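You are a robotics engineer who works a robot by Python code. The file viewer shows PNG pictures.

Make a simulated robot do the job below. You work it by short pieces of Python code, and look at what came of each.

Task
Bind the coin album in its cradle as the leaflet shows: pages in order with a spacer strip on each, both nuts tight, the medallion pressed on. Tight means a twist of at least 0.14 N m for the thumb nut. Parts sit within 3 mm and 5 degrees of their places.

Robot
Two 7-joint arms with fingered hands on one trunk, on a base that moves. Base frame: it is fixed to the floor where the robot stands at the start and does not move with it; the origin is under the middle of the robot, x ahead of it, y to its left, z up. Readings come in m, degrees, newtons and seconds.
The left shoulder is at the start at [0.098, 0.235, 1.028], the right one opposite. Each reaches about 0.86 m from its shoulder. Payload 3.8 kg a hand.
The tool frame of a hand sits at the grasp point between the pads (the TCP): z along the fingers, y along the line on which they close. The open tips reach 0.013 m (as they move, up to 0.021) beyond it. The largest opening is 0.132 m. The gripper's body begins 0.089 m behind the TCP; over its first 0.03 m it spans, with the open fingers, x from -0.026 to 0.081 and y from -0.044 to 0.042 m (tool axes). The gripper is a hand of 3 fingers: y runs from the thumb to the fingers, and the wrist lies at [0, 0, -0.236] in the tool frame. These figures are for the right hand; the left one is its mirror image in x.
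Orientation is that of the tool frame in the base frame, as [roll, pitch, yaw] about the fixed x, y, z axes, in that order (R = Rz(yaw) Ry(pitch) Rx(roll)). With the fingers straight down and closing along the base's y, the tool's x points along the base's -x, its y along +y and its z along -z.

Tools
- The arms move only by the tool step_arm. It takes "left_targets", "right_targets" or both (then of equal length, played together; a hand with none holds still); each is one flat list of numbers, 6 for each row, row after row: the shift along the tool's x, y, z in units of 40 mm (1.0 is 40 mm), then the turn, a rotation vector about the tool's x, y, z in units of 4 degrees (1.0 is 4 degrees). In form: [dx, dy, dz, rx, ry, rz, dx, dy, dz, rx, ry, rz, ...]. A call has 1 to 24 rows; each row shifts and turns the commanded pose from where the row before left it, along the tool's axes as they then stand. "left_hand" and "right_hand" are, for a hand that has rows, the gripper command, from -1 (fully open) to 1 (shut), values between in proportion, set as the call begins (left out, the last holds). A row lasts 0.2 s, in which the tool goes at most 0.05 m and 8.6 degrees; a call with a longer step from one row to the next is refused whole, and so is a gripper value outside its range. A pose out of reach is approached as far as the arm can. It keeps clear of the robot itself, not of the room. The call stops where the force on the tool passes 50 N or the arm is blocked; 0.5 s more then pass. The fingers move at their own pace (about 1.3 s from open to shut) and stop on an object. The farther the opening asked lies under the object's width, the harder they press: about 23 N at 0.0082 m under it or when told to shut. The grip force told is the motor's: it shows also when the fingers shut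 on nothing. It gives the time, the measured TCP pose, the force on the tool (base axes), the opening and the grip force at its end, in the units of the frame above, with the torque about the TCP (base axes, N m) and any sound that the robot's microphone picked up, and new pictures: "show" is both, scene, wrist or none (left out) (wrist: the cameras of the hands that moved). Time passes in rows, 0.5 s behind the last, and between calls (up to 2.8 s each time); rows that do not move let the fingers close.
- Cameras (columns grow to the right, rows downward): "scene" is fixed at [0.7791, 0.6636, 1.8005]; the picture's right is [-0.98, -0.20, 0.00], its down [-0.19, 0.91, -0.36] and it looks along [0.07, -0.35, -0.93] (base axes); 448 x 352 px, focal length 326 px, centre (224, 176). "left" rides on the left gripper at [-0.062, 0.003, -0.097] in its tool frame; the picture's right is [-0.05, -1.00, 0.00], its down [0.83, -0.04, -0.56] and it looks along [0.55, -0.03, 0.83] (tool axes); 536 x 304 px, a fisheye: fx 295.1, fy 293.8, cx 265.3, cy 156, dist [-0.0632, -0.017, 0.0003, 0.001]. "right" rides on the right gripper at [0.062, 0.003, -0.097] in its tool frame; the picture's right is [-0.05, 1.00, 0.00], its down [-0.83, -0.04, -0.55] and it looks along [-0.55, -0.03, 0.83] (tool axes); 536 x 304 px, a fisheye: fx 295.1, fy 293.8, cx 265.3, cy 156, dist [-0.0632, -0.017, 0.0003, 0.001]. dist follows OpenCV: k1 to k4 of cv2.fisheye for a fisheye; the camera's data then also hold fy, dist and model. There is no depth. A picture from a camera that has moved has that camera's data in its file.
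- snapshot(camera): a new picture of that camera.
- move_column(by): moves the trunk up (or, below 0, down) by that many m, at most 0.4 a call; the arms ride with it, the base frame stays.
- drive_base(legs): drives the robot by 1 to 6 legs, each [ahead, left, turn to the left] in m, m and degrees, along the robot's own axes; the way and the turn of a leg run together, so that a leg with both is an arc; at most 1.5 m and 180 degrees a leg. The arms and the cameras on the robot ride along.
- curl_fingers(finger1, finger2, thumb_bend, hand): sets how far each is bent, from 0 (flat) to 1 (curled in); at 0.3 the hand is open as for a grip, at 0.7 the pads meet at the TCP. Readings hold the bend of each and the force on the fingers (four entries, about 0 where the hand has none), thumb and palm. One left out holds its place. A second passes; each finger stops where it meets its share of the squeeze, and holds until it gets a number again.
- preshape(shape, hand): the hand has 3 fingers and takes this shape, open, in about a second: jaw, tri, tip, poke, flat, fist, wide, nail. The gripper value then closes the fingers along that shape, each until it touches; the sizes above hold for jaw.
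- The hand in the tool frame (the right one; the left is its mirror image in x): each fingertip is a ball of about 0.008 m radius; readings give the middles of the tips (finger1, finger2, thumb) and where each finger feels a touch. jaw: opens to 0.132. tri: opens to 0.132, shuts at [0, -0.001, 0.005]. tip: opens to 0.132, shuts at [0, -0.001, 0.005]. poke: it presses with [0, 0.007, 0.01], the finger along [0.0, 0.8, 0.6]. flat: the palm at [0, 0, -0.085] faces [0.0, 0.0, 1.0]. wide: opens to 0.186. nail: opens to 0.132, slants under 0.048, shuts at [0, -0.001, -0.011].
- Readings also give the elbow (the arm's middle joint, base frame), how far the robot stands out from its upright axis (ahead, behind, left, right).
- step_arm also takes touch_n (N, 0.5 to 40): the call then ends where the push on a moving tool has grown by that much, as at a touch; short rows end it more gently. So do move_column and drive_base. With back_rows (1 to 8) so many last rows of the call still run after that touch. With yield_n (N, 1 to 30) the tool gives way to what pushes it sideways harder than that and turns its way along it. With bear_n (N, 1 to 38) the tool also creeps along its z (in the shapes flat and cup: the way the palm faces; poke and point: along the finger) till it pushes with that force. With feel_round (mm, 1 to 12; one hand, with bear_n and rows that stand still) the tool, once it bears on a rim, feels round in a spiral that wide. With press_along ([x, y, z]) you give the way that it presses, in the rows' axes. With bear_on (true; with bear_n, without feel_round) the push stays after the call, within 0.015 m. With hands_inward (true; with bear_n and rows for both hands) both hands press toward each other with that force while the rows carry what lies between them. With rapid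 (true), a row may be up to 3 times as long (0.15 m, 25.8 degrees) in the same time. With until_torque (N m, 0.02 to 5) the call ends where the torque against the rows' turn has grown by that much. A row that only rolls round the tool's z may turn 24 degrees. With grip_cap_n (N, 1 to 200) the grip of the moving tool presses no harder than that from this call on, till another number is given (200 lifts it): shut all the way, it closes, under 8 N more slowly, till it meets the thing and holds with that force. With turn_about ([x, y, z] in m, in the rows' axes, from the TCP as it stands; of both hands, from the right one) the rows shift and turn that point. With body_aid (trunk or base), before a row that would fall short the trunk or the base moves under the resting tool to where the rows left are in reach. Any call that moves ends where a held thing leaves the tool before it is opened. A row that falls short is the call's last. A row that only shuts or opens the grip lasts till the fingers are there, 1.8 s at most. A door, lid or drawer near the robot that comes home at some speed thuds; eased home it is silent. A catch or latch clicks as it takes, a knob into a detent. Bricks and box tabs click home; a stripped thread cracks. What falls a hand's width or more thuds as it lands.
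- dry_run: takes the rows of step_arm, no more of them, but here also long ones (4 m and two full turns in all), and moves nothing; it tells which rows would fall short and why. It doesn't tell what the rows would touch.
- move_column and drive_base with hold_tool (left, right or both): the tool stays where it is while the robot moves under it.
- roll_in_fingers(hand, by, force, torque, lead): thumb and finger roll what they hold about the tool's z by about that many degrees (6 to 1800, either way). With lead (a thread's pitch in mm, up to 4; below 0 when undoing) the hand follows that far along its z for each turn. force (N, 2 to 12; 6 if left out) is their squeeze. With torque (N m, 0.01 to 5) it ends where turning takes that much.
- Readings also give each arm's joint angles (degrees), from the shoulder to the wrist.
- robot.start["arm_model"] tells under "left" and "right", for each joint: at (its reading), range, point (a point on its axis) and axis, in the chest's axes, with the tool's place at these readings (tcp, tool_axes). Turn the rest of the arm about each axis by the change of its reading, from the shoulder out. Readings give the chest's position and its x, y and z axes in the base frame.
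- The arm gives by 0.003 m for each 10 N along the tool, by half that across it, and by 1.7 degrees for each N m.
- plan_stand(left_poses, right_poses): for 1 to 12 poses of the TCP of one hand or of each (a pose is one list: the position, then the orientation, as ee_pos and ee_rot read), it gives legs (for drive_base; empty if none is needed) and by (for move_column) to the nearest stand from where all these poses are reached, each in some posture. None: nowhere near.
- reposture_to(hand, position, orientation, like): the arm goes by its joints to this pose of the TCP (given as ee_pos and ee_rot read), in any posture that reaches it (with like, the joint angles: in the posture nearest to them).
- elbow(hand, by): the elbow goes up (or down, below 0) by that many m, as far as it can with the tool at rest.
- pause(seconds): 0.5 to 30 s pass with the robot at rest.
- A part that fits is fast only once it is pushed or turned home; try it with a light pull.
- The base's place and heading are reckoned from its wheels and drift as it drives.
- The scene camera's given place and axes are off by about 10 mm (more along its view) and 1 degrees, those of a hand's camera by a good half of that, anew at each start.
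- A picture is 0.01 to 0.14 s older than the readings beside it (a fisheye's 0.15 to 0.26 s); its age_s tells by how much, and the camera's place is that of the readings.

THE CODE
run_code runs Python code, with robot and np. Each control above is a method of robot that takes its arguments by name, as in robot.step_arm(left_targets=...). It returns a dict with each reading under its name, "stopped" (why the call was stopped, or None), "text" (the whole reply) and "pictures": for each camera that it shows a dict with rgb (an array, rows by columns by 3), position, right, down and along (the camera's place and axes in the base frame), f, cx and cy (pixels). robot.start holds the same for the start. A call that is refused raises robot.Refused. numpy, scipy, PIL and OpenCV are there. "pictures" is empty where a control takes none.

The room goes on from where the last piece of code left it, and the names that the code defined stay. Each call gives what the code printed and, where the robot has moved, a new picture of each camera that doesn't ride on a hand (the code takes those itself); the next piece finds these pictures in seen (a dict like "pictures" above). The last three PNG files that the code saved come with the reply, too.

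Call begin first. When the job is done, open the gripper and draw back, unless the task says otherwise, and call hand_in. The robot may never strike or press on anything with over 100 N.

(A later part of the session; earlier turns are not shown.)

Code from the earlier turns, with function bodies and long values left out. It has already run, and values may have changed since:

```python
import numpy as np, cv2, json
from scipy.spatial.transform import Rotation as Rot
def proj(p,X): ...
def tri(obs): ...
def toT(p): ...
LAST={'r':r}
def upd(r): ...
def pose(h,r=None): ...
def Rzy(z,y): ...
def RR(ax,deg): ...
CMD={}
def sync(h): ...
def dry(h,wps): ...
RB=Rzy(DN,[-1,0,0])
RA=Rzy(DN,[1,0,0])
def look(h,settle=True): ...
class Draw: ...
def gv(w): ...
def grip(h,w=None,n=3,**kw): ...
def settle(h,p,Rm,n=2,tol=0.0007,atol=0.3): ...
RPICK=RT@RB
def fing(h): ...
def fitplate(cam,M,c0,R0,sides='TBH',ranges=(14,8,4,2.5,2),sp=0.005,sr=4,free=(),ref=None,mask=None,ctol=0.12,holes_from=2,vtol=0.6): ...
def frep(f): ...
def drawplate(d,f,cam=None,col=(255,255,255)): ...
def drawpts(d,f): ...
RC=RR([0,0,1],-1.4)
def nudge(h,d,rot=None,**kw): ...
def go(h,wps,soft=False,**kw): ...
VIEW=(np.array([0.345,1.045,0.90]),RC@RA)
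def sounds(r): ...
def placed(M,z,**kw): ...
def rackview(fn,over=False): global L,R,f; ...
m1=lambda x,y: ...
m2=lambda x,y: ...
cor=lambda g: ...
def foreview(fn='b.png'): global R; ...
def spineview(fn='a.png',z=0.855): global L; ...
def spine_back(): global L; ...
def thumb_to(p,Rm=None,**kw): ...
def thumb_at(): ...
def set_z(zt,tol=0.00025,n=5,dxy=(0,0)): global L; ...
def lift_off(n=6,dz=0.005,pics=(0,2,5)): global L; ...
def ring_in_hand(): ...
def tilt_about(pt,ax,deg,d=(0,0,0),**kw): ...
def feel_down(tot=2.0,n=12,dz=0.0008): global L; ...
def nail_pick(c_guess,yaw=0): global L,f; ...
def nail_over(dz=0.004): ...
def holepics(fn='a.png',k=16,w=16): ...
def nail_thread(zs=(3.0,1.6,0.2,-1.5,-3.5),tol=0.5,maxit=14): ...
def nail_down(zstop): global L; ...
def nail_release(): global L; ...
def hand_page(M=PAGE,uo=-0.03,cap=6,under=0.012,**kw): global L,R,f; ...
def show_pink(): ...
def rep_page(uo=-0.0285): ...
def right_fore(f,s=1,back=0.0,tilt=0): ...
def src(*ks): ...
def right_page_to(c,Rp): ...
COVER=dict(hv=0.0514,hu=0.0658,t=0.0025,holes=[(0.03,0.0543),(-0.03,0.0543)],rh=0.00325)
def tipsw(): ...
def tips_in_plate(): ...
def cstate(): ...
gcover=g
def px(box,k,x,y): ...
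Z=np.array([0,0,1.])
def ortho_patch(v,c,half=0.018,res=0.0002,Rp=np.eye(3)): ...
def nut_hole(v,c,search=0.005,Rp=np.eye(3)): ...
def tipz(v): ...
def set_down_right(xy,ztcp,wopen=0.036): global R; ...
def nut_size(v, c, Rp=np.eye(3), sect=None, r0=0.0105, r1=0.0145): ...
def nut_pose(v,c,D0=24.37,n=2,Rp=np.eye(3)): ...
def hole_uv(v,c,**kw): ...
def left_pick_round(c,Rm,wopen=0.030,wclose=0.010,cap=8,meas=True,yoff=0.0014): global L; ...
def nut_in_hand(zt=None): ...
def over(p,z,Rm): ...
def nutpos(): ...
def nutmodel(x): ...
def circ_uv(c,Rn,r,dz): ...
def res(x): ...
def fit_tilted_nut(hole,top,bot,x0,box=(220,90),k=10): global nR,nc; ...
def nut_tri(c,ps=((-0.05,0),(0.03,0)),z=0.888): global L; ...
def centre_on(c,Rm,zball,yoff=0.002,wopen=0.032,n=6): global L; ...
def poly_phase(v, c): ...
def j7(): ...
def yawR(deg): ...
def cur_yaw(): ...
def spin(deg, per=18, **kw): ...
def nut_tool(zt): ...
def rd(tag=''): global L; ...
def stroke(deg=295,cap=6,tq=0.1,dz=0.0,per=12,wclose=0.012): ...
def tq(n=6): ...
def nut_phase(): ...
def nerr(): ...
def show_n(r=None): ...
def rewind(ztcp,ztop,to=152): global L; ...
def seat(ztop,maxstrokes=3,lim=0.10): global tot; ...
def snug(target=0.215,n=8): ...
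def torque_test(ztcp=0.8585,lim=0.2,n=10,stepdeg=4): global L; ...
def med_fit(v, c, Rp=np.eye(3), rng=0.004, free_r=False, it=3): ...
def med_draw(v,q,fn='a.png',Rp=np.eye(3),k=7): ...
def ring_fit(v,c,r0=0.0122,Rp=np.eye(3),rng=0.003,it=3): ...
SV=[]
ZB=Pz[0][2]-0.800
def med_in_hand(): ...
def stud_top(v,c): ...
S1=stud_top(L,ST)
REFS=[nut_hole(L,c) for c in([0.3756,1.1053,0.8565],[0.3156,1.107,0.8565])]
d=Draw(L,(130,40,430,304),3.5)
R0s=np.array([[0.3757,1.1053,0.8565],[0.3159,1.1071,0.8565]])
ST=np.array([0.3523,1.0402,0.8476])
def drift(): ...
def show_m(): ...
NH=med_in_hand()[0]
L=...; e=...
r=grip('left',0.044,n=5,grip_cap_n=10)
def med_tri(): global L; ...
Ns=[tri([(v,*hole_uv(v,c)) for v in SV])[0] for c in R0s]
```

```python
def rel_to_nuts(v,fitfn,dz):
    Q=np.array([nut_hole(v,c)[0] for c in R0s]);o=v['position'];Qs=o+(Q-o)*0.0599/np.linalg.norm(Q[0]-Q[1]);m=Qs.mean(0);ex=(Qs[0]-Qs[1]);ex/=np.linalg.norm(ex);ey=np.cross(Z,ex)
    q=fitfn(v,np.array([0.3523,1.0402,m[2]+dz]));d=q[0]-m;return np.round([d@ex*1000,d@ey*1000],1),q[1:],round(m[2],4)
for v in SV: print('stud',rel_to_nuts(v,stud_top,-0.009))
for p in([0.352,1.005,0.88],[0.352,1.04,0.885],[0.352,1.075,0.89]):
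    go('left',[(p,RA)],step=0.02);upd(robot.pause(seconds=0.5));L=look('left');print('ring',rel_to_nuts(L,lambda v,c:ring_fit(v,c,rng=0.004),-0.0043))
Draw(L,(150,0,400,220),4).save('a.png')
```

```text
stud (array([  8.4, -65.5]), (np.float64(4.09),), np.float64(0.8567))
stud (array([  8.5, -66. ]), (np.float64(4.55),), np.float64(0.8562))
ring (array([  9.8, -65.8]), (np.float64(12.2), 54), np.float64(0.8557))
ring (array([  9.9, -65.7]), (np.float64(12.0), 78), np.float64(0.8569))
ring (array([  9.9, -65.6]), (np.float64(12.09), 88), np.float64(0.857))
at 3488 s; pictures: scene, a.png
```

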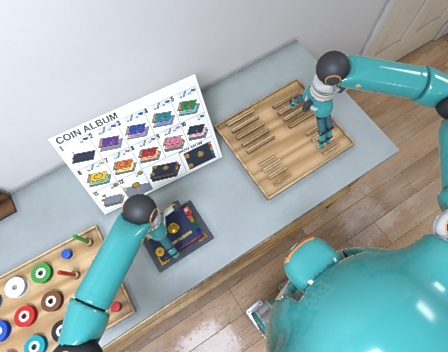

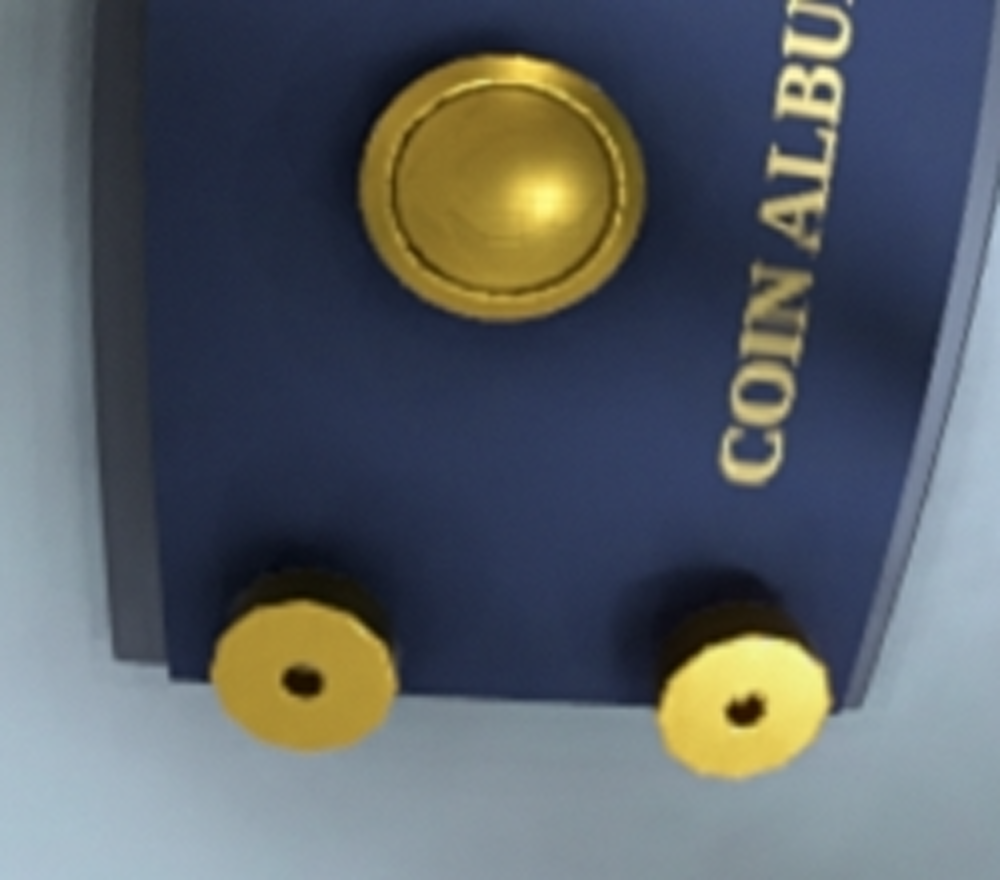

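```python
c=ring_fit(L,[0.3535,1.0402,0.8523],rng=0.003)[0];print(c)
go('left',[([c[0]-0.0037,c[1],0.885],RA)],step=0.02,grip=gv(0.002),grip_cap_n=10);grip('left',0.002,n=6);fing('left')
L=settle('left',[c[0]-0.0042,c[1],0.872],RA,n=2)
r=go('left',[([c[0]-0.0042,c[1],0.860],RA)],step=0.0015,touch_n=2.5,soft=True,check=False);L=look('left');print(L['tool'][0],LAST['r']['left_finger forces'],LAST['r'].get('left_touch'),sounds(r))
Draw(L,(170,70,370,230),5).save('a.png')
for fN in (5,9,13):
    r=upd(robot.step_arm(left_targets=[0.]*6*8,bear_n=fN));s=sounds(r);print(fN,pose('left')[0],toT(r['left_mean force']).round(1),r['left_finger forces'],r['left_width'],s,r['stopped'])
    if s: break
L=look('left');Draw(L,(170,70,370,230),5).save('b.png');print(r['text'][-400:])
```

```text
[0.3537 1.0411 0.8523]
left w 0.0829 gf 0.1 ff [0.0, 0.0, 0.1, 0.1, 0.1, 0.1] tips [[-0.0124, 0.049, 0.0057], [0.011, 0.0445, 0.0049], [0.0001, -0.0508, 0.0038]] F [0.6 0.6 0.4]
STOPPED stopped in row 7 (left hand): the force on the tool changed by as much as was asked; the commanded pose now lies on the row's line, as far along as the tool got
[0.3503 1.0405 0.8662] [0.0, 0.0, 0.0, 0.1, 0.0, 0.0] None ['heard: snap']
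5 [0.3498 1.0402 0.8655] [-0.6  0.3  4.7] [0.0, 0.0, 0.0, 0.1, 0.1, 0.0] 0.0 [] None
9 [0.3499 1.0403 0.8651] [-0.5  0.6  8.2] [0.0, 0.0, 0.1, 0.0, 0.0, 0.0] 0.0 [] None
13 [0.3504 1.0411 0.8631] [-1.   0.8 12.3] [0.1, 8.7, 0.1, 0.0, 13.6, 0.0] 0.0 [] None
, -49.5, 103.8, -91.6, 98.8, 51.8]
right_elbow: [0.3567, 0.1404, 1.1689]
left joints allow a turn about the tool's z of: [50.0, -300.0]
trunk travel left (down, up): [-0.476, 0.006]
robot x, y, heading: [0.5218, 0.6498, -45.8]
stands out: [0.542, 0.28, 0.516, 0.55]
chest position: [0.5163, 0.6595, 1.1792]
chest axes: [[0.6895, -0.7085, -0.1504], [0.7167, 0.6974, 0.0002], [0.1047, -0.1079, 0.9886]]
at 3502 s; pictures: scene, a.png, b.png
```

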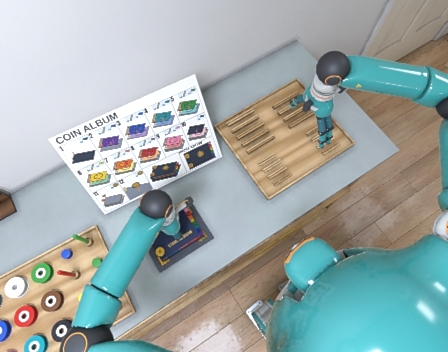

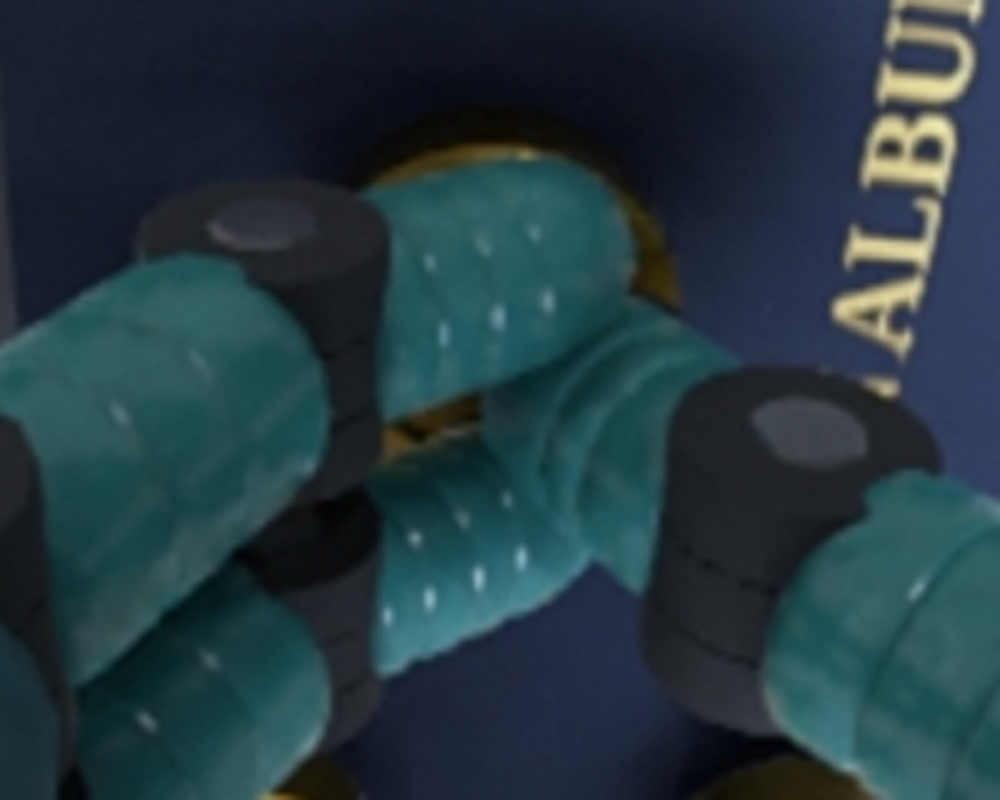

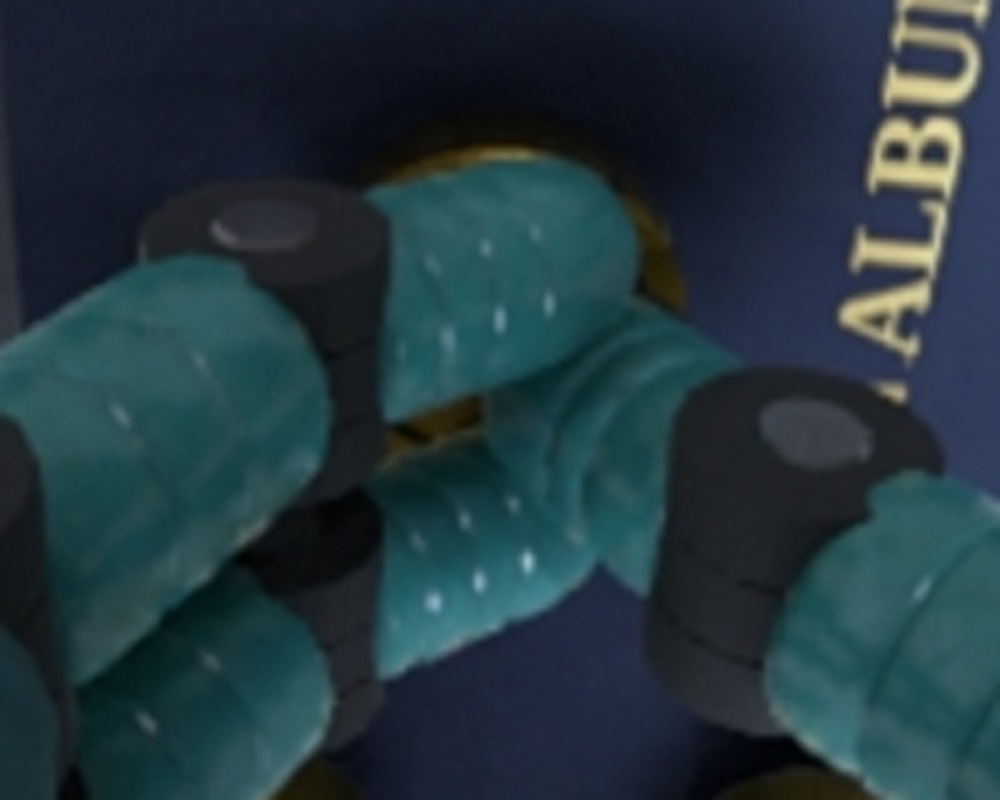

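```python
sync('left');r=nudge('left',[0,0,0.008],step=0.002);print(sounds(r),toT(r['left_contact_force']).round(1));nudge('left',[0,0,0.02],step=0.008);grip('left',0.10,n=6,grip_cap_n=10)
for p in([0.352,1.005,0.88],[0.352,1.04,0.885],[0.352,1.075,0.89]):
    go('left',[(p,RA)],step=0.02);upd(robot.pause(seconds=0.5));L=look('left');print('ring',rel_to_nuts(L,lambda v,c:ring_fit(v,c,rng=0.004),-0.0043))
Draw(L,(150,0,400,220),4).save('a.png')
```

```text
pose error [-0.0013 -0.0006 -0.005 ] 0.22391877076925903
[] [-0.4 -0.3  0.7]
pose error [-0.0008 -0.0016 -0.005 ] 0.3611354133640812
pose error [-0.002  -0.0009 -0.0053] 0.3605550008177831
ring (array([  9.7, -66. ]), (np.float64(12.23), 56), np.float64(0.8559))
pose error [ 0.0003  0.0002 -0.0058] 0.2448776644952685
ring (array([  9.7, -65.8]), (np.float64(12.05), 76), np.float64(0.8565))
pose error [ 0.0017  0.0007 -0.0051] 0.2828426406755625
ring (array([  9.9, -65.7]), (np.float64(12.11), 90), np.float64(0.8559))
at 3513 s; pictures: scene, a.png
```

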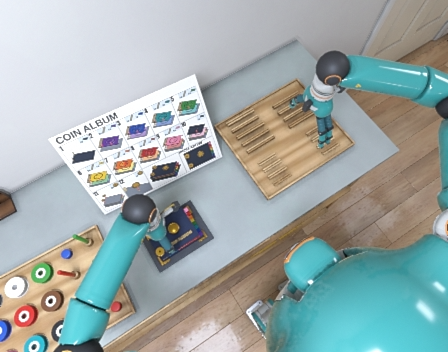

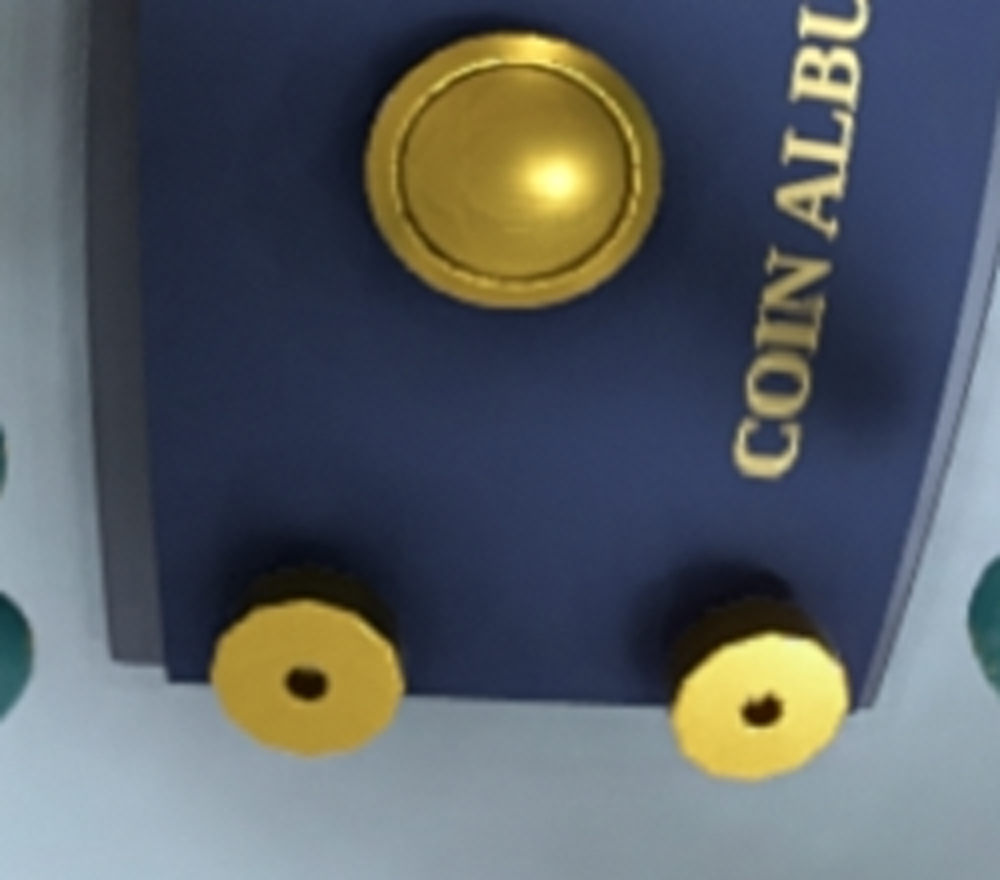

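```python
sync('left');c=ring_fit(L,[0.3535,1.0402,0.8523],rng=0.003)[0];print(c)
go('left',[([c[0],c[1],0.89],RA)],step=0.02);upd(robot.preshape(shape='nail',hand='left'));grip('left',0.042,n=6,grip_cap_n=10)
L=settle('left',[c[0],c[1],0.858],RA,n=2)
for i in range(14):
    c=ring_fit(L,c,rng=0.002)[0];P=L['tool'][0];t=c-0.0003*RA[:,1];dz=-0.005 if P[2]>0.848 else(-0.002 if P[2]>0.8418 else -0.001)
    nudge('left',[0.6*(t[0]-P[0]),0.6*(t[1]-P[1]),dz],step=0.002);L=look('left');ff=LAST['r']['left_finger forces']
    if sum(ff)>0.9 or L['tool'][0][2]<0.8385: break
print(L['tool'][0],c,ff,tipz(L))
r=grip('left',0.022,n=8,grip_cap_n=6);L=look('left');fing('left');print(LAST['r'].get('left_touch'))
ZR=L['tool'][0][2]-0.8523;a0=med_in_hand();print(a0);CMD['left']=L['tool']
for i in range(5):
    r=nudge('left',[0,0,0.0008],step=0.0004);s=sounds(r);r=upd(robot.pause(seconds=1.0));F=toT(r['left_mean force']);L=look('left',False)
    print(L['tool'][0],'F',F.round(2),r['left_finger forces'],'in hand',((med_in_hand()[0]-a0[0])*1000).round(1),rel_to_nuts(L,lambda v,c:ring_fit(v,c,rng=0.003),-0.0043),s)
    if F[2]<-0.9: break
Draw(L,(170,70,370,230),5).save('b.png')
```

```text
[0.3544 1.04   0.8523]
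[0.3533 1.0411 0.8379] [0.3541 1.0401 0.8523] [0.7, 0.8, 0.0, 0.0, 0.3, 0.0] [0.849  0.8487 0.8496]
left w 0.0216 gf 0.4 ff [0.6, 2.7, 0.0, 0.1, 1.5, 0.1] tips [[-0.0119, 0.0173, -0.0106], [0.0123, 0.0171, -0.0103], [0.0001, -0.023, -0.0112]] F [0.7 0.6 1.7]
[[-0.0096, 0.0165, -0.0072], [0.0083, 0.0129, -0.004], [-0.002, -0.0175, -0.0088]]
(array([-0.0006, -0.0016, -0.0143]), np.float64(12.03), 67)
[0.3532 1.0409 0.8382] F [-0.37 -0.1   0.65] [0.6, 0.9, 0.0, 0.0, 0.6, 0.0] in hand [-0.6  0.6  0. ] (array([  8.4, -66.1]), (np.float64(12.15), 66), np.float64(0.8558)) []
[0.3533 1.0403 0.8398] F [-0.03 -0.16 -0.39] [0.7, 1.1, 0.0, 0.0, 0.9, 0.0] in hand [-1.   0.9 -0. ] (array([  8.4, -65.6]), (np.float64(12.27), 63), np.float64(0.8563)) []
[0.3528 1.0404 0.8398] F [-0.08  0.42 -0.53] [0.8, 1.8, 0.0, 0.1, 1.5, 0.1] in hand [-1.5  1.3 -0. ] (array([  8.5, -65.5]), (np.float64(12.28), 66), np.float64(0.8554)) []
[0.3534 1.0397 0.8406] F [-0.91  1.43 -0.62] [0.2, 1.8, 0.1, 0.0, 1.5, 0.0] in hand [-1.2  1.1 -0. ] (array([  9.1, -64.7]), (np.float64(12.38), 48), np.float64(0.8556)) []
[0.3534 1.0401 0.8418] F [-0.37  0.78 -0.56] [1.0, 2.2, 0.0, 0.0, 1.5, 0.0] in hand [-1.1  1.2 -0. ] (array([  8.5, -64.4]), (np.float64(12.4), 45), np.float64(0.8562)) []
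at 3542 s; pictures: scene, b.png
```

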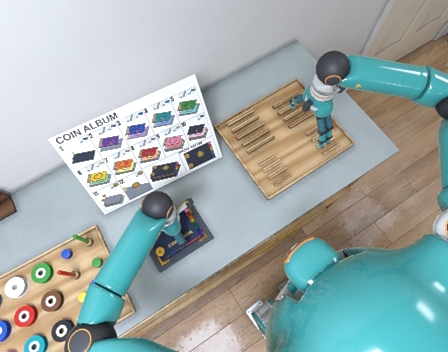

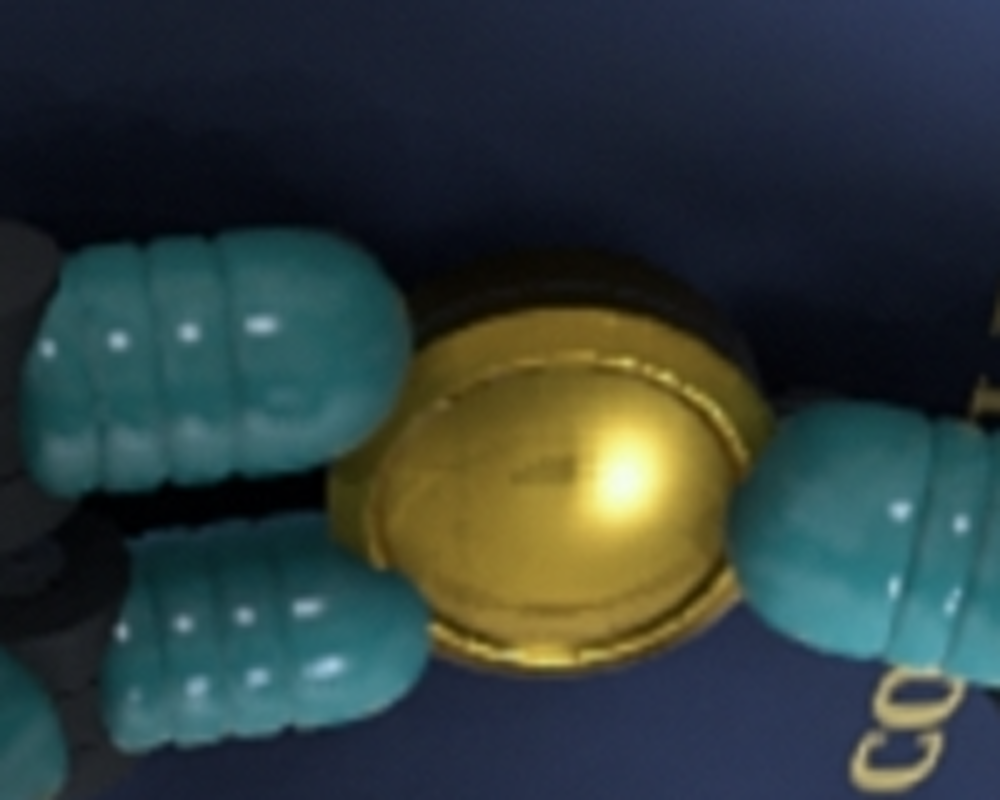

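```python
print(toT(upd(robot.pause(seconds=3))['left_mean force']).round(2))
L=look('left')
g=fitplate(L,COVER,gcover['c'],gcover['R'],sides='TBE',ranges=(6,4,2.5,2),holes_from=9,sp=0.003,sr=2);frep(g);print(g['c'],np.degrees(Rot.from_matrix(RC.T@g['R']).as_rotvec()).round(1))
d=Draw(L,(0,0,536,304),2);drawplate(d,g);drawpts(d,g);d.save('l.png')
RF=Rzy(RR([1,0,0],-8)@np.array([0,1.,0]),RR([1,0,0],-8)@np.array([0,0,1.]));sync('right')
go('right',[([0.36,0.70,1.0],RR([1,0,0],30)@RB),([0.39,0.82,0.92],RF),([0.42,0.90,0.868],RF)],step=0.03,ang=6,grip=gv(0.02))
R=look('right');u=proj(R,np.array([0.352,1.02,0.84])).astype(int);print(u);Draw(R,(u[0]-70,max(u[1]-80,0),u[0]+70,u[1]+80),6).save('r.png')
```

```text
[ 0.05  0.36 -0.68]
fit d(mm) [ 0.2 -0.   1.3] deg [-0.8 -1.6  0.6] extra [] inl 84 / 100 [0, 0] rms 0.18 sd [0.5 0.  0.4] [0.  1.2 0. ]
[0.345  1.0515 0.8426] [-1.2 -1.7  0.7]
[236 -11]
at 3552 s; pictures: scene, l.png, r.png
```

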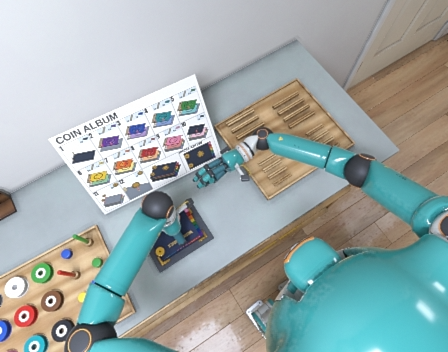

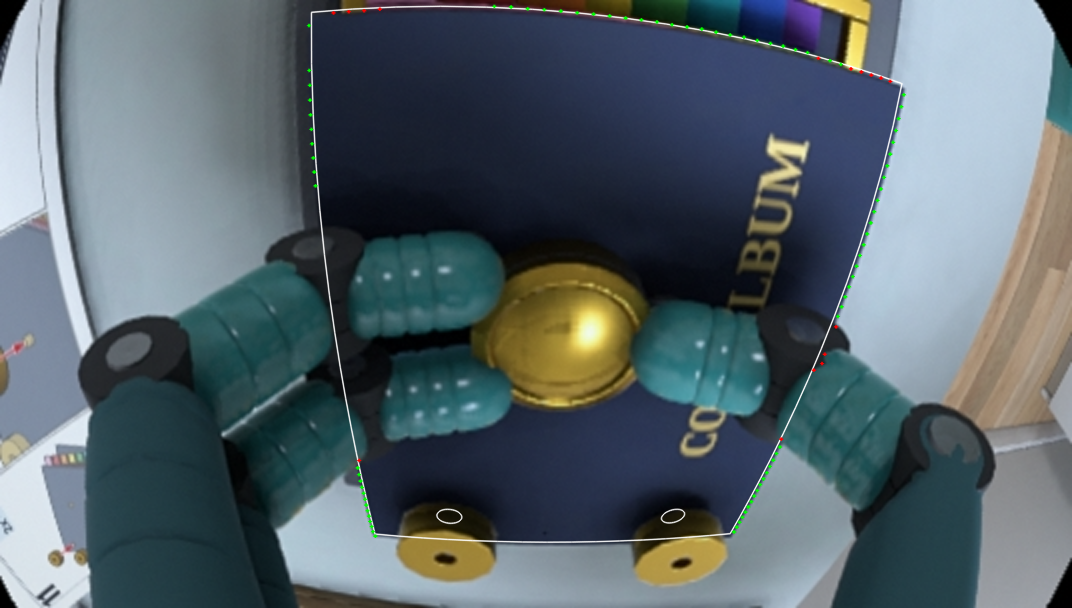

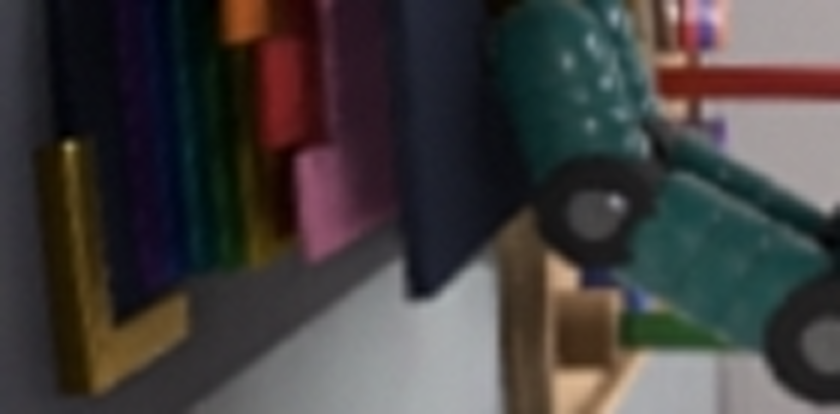

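```python
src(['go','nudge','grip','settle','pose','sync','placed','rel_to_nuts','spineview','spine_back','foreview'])
print(pose('left')); print(pose('right'))
print(CMD['left'][0], CMD['right'][0])
print(LAST['r']['text'][:2500])
```

```text
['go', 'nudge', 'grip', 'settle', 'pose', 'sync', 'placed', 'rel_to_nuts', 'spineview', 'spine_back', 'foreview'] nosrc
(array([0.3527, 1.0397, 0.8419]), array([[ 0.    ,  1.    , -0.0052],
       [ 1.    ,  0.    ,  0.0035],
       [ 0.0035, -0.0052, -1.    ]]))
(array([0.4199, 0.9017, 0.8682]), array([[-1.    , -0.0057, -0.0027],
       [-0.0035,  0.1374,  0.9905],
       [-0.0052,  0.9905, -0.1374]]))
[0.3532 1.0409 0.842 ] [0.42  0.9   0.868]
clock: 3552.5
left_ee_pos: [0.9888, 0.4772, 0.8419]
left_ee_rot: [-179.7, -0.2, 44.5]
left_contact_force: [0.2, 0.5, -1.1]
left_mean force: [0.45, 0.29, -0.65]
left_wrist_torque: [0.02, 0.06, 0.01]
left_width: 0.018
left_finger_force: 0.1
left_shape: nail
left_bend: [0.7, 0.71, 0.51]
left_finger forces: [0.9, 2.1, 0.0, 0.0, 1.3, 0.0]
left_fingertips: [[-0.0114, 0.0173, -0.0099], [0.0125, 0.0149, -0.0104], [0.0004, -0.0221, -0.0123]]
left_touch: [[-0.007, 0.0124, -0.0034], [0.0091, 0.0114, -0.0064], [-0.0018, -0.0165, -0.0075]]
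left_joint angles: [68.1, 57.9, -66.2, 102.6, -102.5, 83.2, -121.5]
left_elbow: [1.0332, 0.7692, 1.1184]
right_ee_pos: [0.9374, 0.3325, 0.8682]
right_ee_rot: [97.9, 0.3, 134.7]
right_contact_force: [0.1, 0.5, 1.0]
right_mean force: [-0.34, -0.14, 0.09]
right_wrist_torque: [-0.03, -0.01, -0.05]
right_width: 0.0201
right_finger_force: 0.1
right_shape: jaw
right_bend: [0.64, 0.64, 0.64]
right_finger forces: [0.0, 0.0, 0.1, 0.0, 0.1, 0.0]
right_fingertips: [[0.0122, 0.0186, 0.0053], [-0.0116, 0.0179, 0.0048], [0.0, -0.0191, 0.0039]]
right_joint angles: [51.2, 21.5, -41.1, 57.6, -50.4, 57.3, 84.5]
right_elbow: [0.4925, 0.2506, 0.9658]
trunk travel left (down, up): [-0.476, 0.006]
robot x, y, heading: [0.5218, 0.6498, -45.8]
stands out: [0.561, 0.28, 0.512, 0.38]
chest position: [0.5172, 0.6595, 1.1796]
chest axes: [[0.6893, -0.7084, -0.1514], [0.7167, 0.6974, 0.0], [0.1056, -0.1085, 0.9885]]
at 3552 s; pictures: none, as the robot has not moved
```

```python
for i in range(2):
    r=nudge('left',[0,0,-0.0018],step=0.001)
    r=upd(robot.pause(seconds=0.8))
    print(pose('left')[0], r['left_mean force'], r['left_width'], r['left_finger forces'])
L=look('left');Draw(L,None,2).save('a.png') if hasattr(Draw(L,None,2),'save') else None
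print([a for a in dir(Draw) if not a.startswith('_')])
```

```text
[0.3544 1.0406 0.8401] [-0.04, -0.31, -0.04] 0.0181 [0.7, 1.5, 0.0, 0.0, 1.4, 0.1]
[0.3518 1.04   0.8392] [0.06, -0.42, 1.36] 0.0182 [1.0, 1.5, 0.1, 0.1, 1.7, 0.0]
['ball', 'circ', 'dot', 'inv', 'line', 'px', 'save']
at 3556 s; pictures: scene, a.png
```

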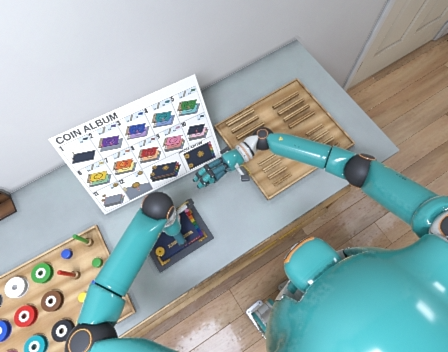

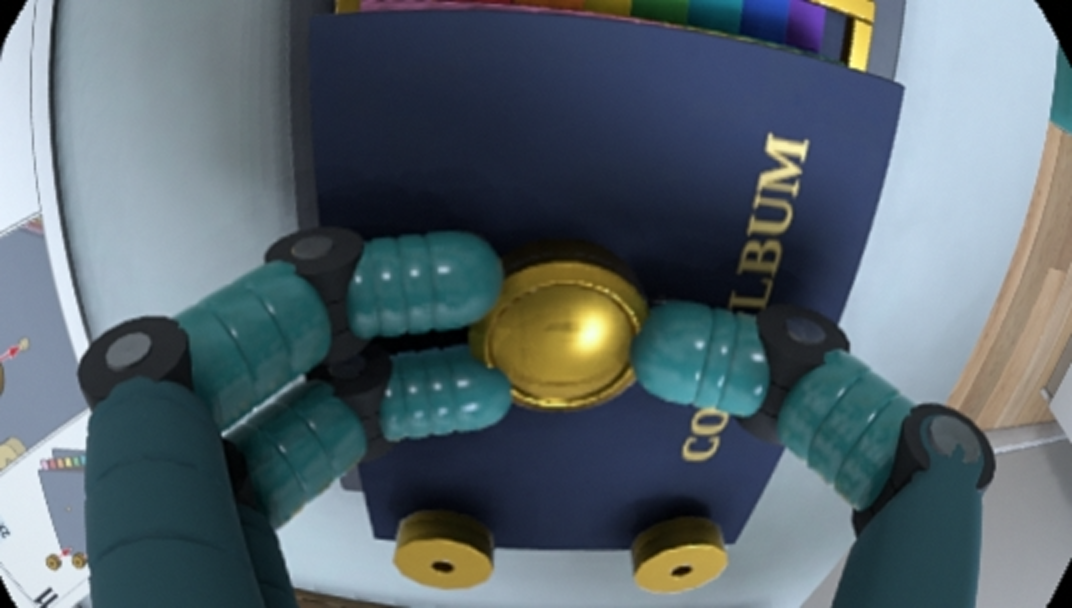

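```python
r=grip('left',0.046,n=5)
print(pose('left')[0], r['left_contact_force'], r['left_width'], r['left_finger forces'], r['left_fingertips'])
L=look('left');Draw(L,None,2).save('a.png')
```

```text
[0.3529 1.0401 0.8384] [-0.8, 1.0, 0.5] 0.0445 [0.4, 0.2, 0.0, 0.0, 0.0, 0.0] [[-0.0123, 0.0305, -0.0105], [0.0122, 0.0308, -0.011], [0.0004, -0.0319, -0.0121]]
at 3559 s; pictures: scene, a.png
```

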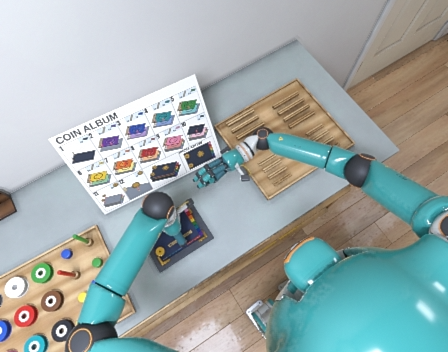

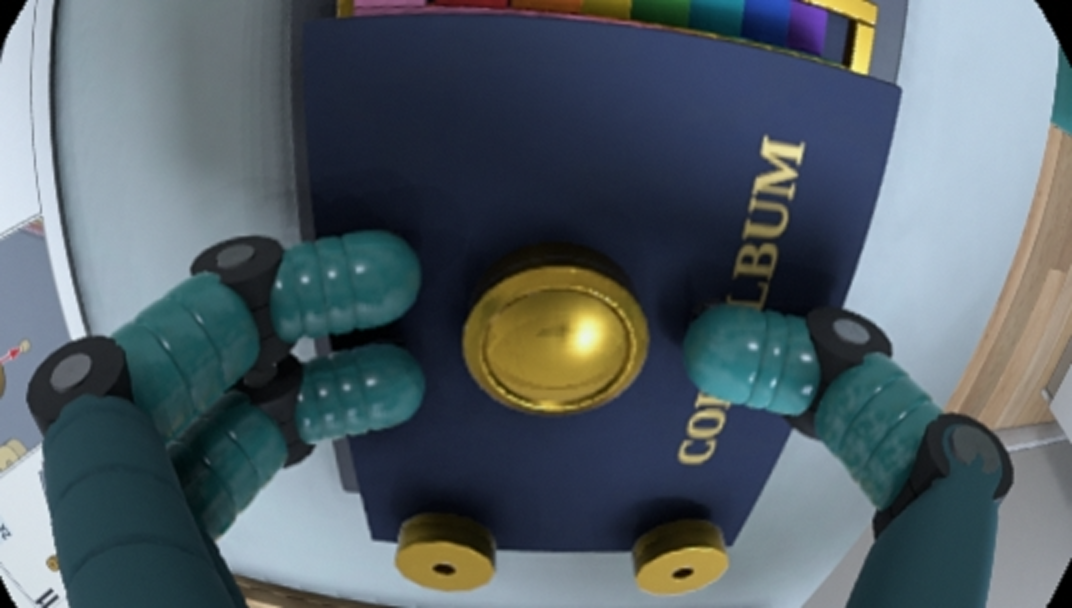

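```python
r=nudge('left',[0,0,0.012],step=0.003)
print(pose('left')[0], r['left_contact_force'], r['left_finger forces'])
r=nudge('left',[0,0,0.04],step=0.008)
r=upd(robot.preshape(shape='jaw',hand='left'));sounds(r)
sync('left')
L=settle('left',[0.352,1.04,0.885],RA)
print(rel_to_nuts(L,lambda v,c:ring_fit(v,c,rng=0.004),-0.0043))
Draw(L,None,2).save('b.png')
go('left',[VIEW]); L=look('left'); print(placed(COVER,0.8405,sides='TBHE'))
```

```text
[0.3539 1.04   0.8506] [-0.1, 0.4, 0.2] [0.0, 0.1, 0.1, 0.0, 0.0, 0.0]
(array([  9.7, -65.7]), (np.float64(12.05), 79), np.float64(0.8568))
placed: holes [[1.4, -0.1], [1.4, -1.2]] z [0.8422 0.8422] z if on posts [0.8422 0.8407] rot [-0.2 -0.   1.1] inl 118 / 120
{'c': array([0.3467, 1.0514, 0.8424]), 'R': array([[ 1.    ,  0.0051, -0.0005],
       [-0.0051,  1.    ,  0.0037],
       [ 0.0005, -0.0037,  1.    ]]), 'M': {'hv': 0.0514, 'hu': 0.0658, 't': 0.0025, 'holes': [(0.03, 0.0543), (-0.03, 0.0543)], 'rh': 0.00325}, 'x': array([ 0.0025, -0.0006,  0.0019, -0.0037, -0.0005,  0.0193]), 'n': 118, 'nh': [0, 0], 'tot': 120, 'rms': 0.13025426986604538, 'tgt': array([[373.7048,   9.4521],
       [176.1424,   3.6918],
       [373.3587,  13.7171],
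       [176.3056,   8.0953],
       [372.8732,  17.9817],
       [176.1423,  12.5107],
       [372.4139,  22.2592],
       [176.3032,  16.9317],
       [371.9565,  26.5447],
       [371.4138,  30.8254],
       [176.6738,  25.7817],
       [370.9826,  35.1216],
       [176.7513,  30.208 ],
       [370.4464,  39.4048],
       [176.8329,  34.6305],
       [369.8911,  43.6825],
       [176.8471,  39.0488],
       [369.265 ,  47.9449],
       [176.7441,  43.4629],
       [368.6562,  52.2009],
       [368.0638,  56.4483],
       [177.0739,  52.2349],
       [367.4471,  60.6788],
       [177.824 ,  56.5689],
       [366.8601,  64.8981],
       [177.6713,  60.9251],
       [366.3098,  69.1053],
       [178.0386,  65.2337],
       [365.6689,  73.2787],
       [178.0419,  69.5381],
       [365.0011,  77.4255],
       [178.0231,  73.8191],
       [364.2219,  81.5297],
       [178.5532,  78.0381],
       [363.4592,  85.6094],
       [178.3747,  82.2731],
       [362.8202,  89.6815],
       [179.354 ,  86.3966],
       [362.3158,  93.7474],
       [179.253 ,  90.5619],
       [361.6215,  97.7491],
       [180.1041,  94.6205],
       [360.859 , 101.7053],
       [179.9662,  98.7183],
       [360.1444, 105.6352],
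       [180.186 , 102.7507],
       [359.5075, 109.5435],
       [180.8008, 106.7096],
       [358.621 , 113.3673],
       [180.999 , 110.6634],
       [357.7916, 117.1625],
       [181.3204, 114.5645],
       [357.1657, 120.9575],
       [181.6712, 118.42  ],
       [356.4711, 124.6987],
       [182.1375, 122.2203],
       [355.5767, 128.3578],
       [182.6124, 125.9745],
       [355.1187, 132.0636],
       [182.7589, 129.7168],
       [354.2329, 135.6383],
       [183.2955, 133.3727],
       [353.5103, 139.2028],
       [183.6486, 137.0014],
       [352.8452, 142.7354],
       [183.9283, 140.5914],
       [351.972 , 146.1781],
       [184.5167, 144.0993],
       [351.2589, 149.6101],
       [184.9502, 147.5768],
       [350.587 , 153.0057],
       [185.2913, 151.0172],
       [349.7041, 156.3079],
       [185.7945, 154.3902],
       [349.0696, 159.6199],
       [186.1635, 157.7313],
       [348.1925, 162.83  ],
       [186.4799, 161.0311],
       [347.4345, 166.0207],
       [187.0718, 164.2477],
       [346.7122, 169.1732],
       [187.5469, 167.4309],
       [346.0442, 172.2923],
       [187.9147, 170.5803],
       [345.2255, 175.3288],
       [188.2938, 173.6808],
       [344.5512, 178.3538],
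       [188.8189, 176.7137],
       [343.8632, 181.3295],
       [189.1868, 179.7212],
       [342.9384, 184.2004],
       [189.4799, 182.6927],
       [342.3185, 187.1012],
       [190.0997, 185.5709],
       [341.4611, 189.8967],
       [190.3602, 188.455 ],
       [341.0214, 192.7533],
       [190.861 , 191.2581],
       [340.2379, 195.4775],
       [191.2732, 194.029 ],
       [339.518 , 198.1735],
       [336.2386, 200.2635],
       [368.7742,   6.5235],
       [364.6426,   5.0435],
       [294.1399, 200.0123],
       [290.5212, 199.8799],
       [286.8879, 199.9014],
       [283.2456, 199.8299],
       [279.5925, 199.8254],
       [275.9316, 199.8017],
       [272.2643, 199.7584],
       [268.5928, 199.6648],
       [264.9197, 199.4788],
       [261.2392, 199.4666],
       [257.5631, 199.2529],
       [253.8816, 199.2195],
       [250.2063, 199.0339],
       [246.539 , 198.7013],
       [242.8675, 198.6093],
       [196.1385, 196.3671]]), 'inl': array([ True,  True,  True,  True,  True,  True,  True,  True,  True,  True,  True,  True,  True,  True,  True,  True,  True,  True,  True,  True,  True,
        True,  True,  True,  True,  True,  True,  True,  True,  True,  True,  True,  True,  True,  True,  True,  True,  True,  True,  True,  True,  True,
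        True,  True,  True,  True,  True,  True,  True,  True,  True,  True,  True,  True,  True,  True,  True,  True,  True,  True,  True,  True,  True,
        True,  True,  True,  True,  True,  True,  True,  True,  True,  True,  True,  True,  True,  True,  True,  True,  True,  True,  True,  True,  True,
        True,  True,  True,  True,  True,  True,  True,  True,  True,  True,  True,  True,  True,  True,  True,  True,  True,  True, False, False,  True,
        True,  True,  True,  True,  True,  True,  True,  True,  True,  True,  True,  True,  True,  True,  True]), 'ref': array([40.9581, 50.3873, 72.9131]), 'sd': array([0.0001, 0.0001, 0.0001, 0.0016, 0.0048, 0.0006]), 'zz': array([0.8422, 0.8407])}
at 3566 s; pictures: scene, b.png
```

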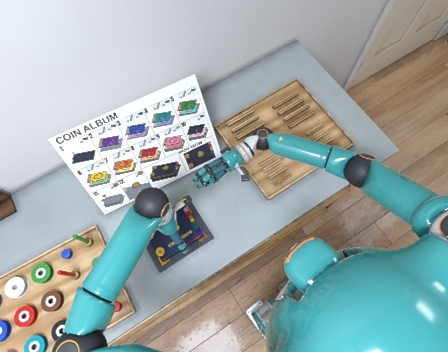

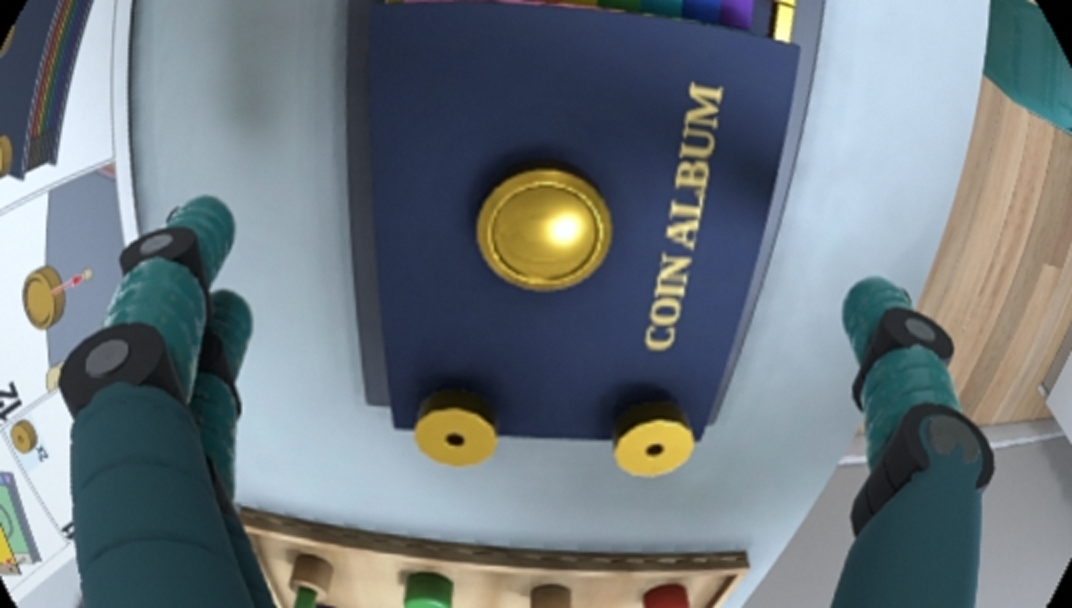

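```python
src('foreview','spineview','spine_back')
go('left',[([0.345,1.06,0.97],VIEW[1])])
go('right',[([0.37,0.90,0.868],RF)])
Rv=look('right');Draw(Rv,None,2).save('a.png')
```

```text
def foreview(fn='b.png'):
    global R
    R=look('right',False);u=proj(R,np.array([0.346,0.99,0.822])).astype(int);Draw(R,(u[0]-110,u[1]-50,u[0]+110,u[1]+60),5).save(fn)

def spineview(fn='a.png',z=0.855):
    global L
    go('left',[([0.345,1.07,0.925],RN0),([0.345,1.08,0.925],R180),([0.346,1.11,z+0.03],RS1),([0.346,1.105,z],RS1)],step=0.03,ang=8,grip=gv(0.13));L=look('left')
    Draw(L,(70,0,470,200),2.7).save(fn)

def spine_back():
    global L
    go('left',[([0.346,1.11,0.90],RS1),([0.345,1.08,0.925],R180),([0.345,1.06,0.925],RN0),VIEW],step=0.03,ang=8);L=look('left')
at 3568 s; pictures: scene, a.png
```

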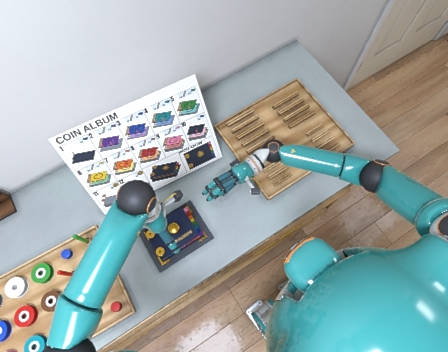

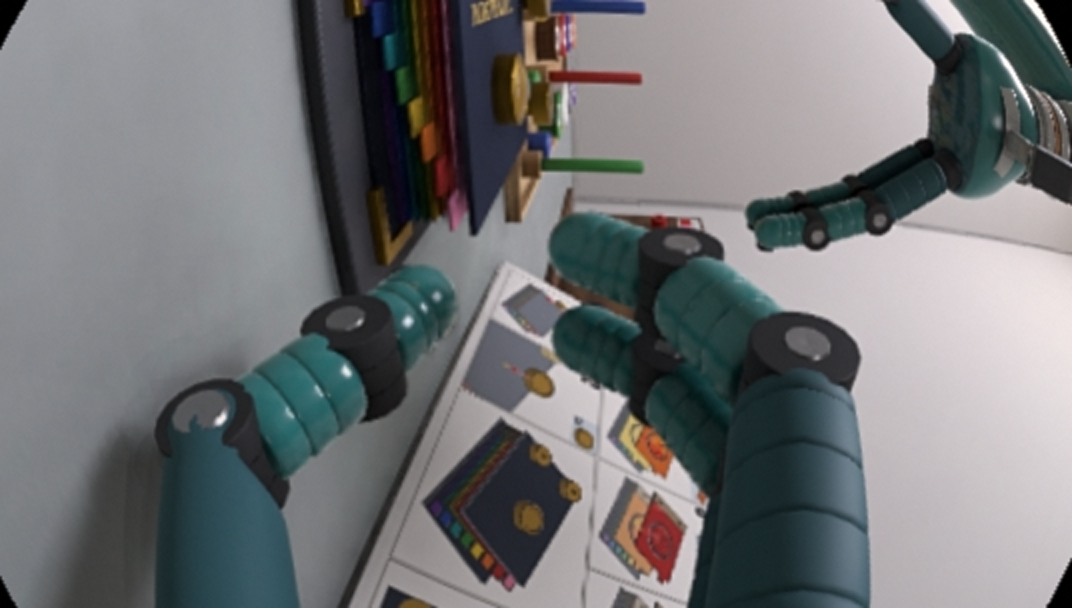

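```python
print(dry('right',[([0.325,0.90,0.868],RF)]))
go('right',[([0.325,0.90,0.868],RF)])
Rv=look('right');Draw(Rv,None,2).save('a.png')
u=proj(Rv,np.array([0.35,1.02,0.835])).astype(int);print(u)
from PIL import Image
im=Rv['rgb'] if 'rgb' in Rv else None
print(Rv.keys())
x0,y0,x1,y1=max(u[0]-75,0),max(u[1]-95,0),u[0]+65,u[1]+95
Image.fromarray(im[y0:y1,x0:x1]).resize(((x1-x0)*6,(y1-y0)*6),Image.BICUBIC).rotate(90,expand=True).save('b.png')
```

```text
every row is in reach
right fingertips at the last pose, as now bent (base frame): [[0.867, 0.412, 0.885], [0.884, 0.395, 0.885], [0.871, 0.4, 0.849]]
[237  98]
dict_keys(['position', 'right', 'down', 'along', 'f', 'cx', 'cy', 'fy', 'dist', 'model', 'age_s', 'rgb', 'tcp', 'hand', 'tool', 'raw', 'tips'])
at 3570 s; pictures: scene, a.png, b.png
```

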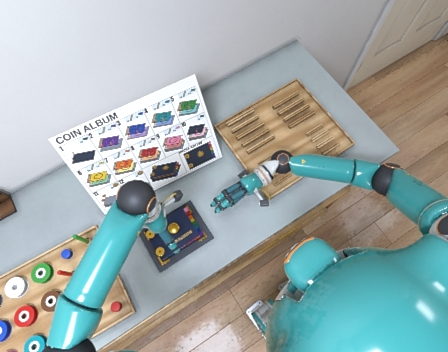

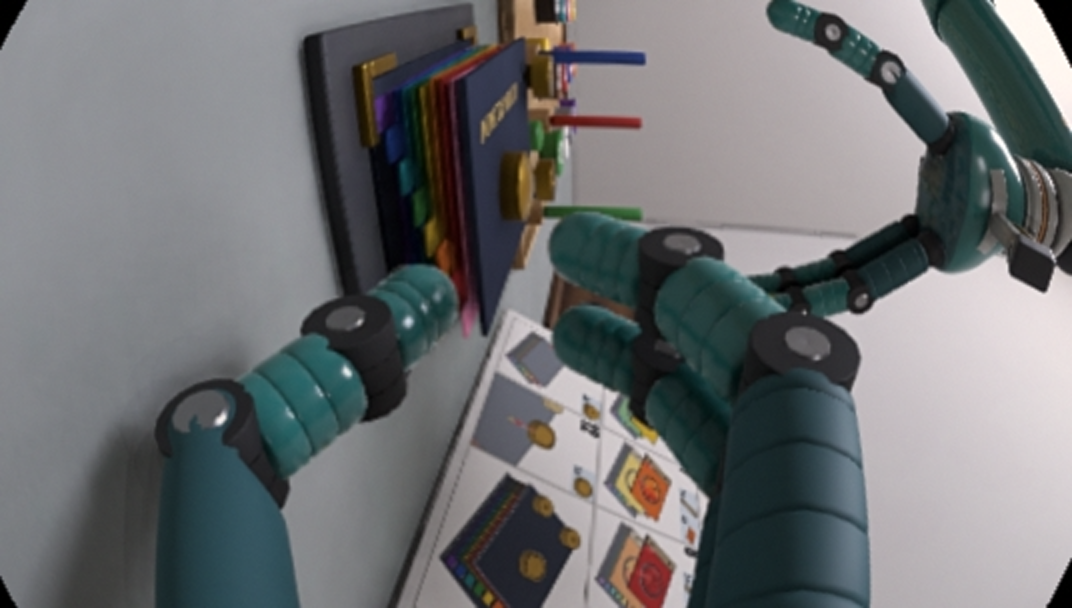

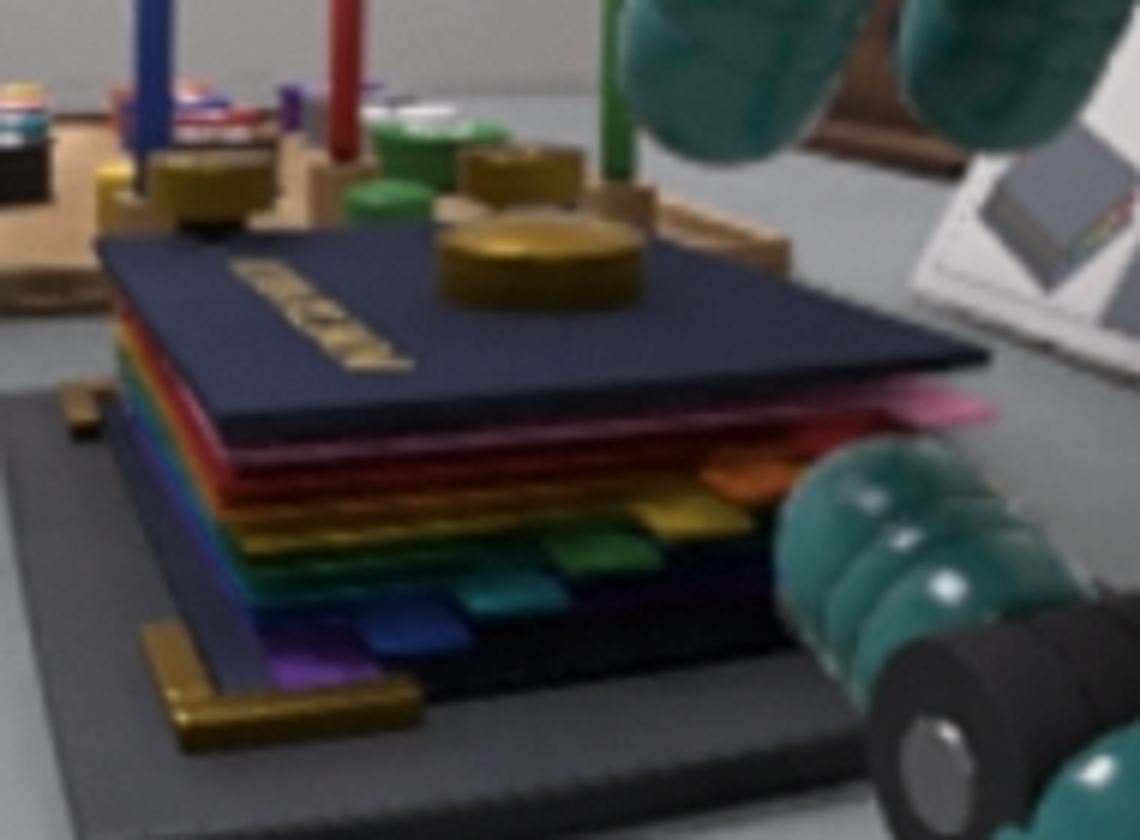

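```python
wp=[([0.36,0.88,0.885],RF),([0.39,0.82,0.92],RF),([0.36,0.70,1.0],RR([1,0,0],30)@RB),([0.36,0.56,0.98],RPICK)]
print(dry('right',wp))
go('right',wp,step=0.03,ang=8)
go('left',[([0.345,1.06,0.925],VIEW[1])])
spineview('a.png',z=0.868)
Draw(L,(200,35,340,135),7).save('b.png')
```

```text
every row is in reach
right fingertips at the last pose, as now bent (base frame): [[0.631, 0.14, 0.975], [0.648, 0.157, 0.975], [0.665, 0.122, 0.976]]
at 3583 s; pictures: scene, a.png, b.png
```

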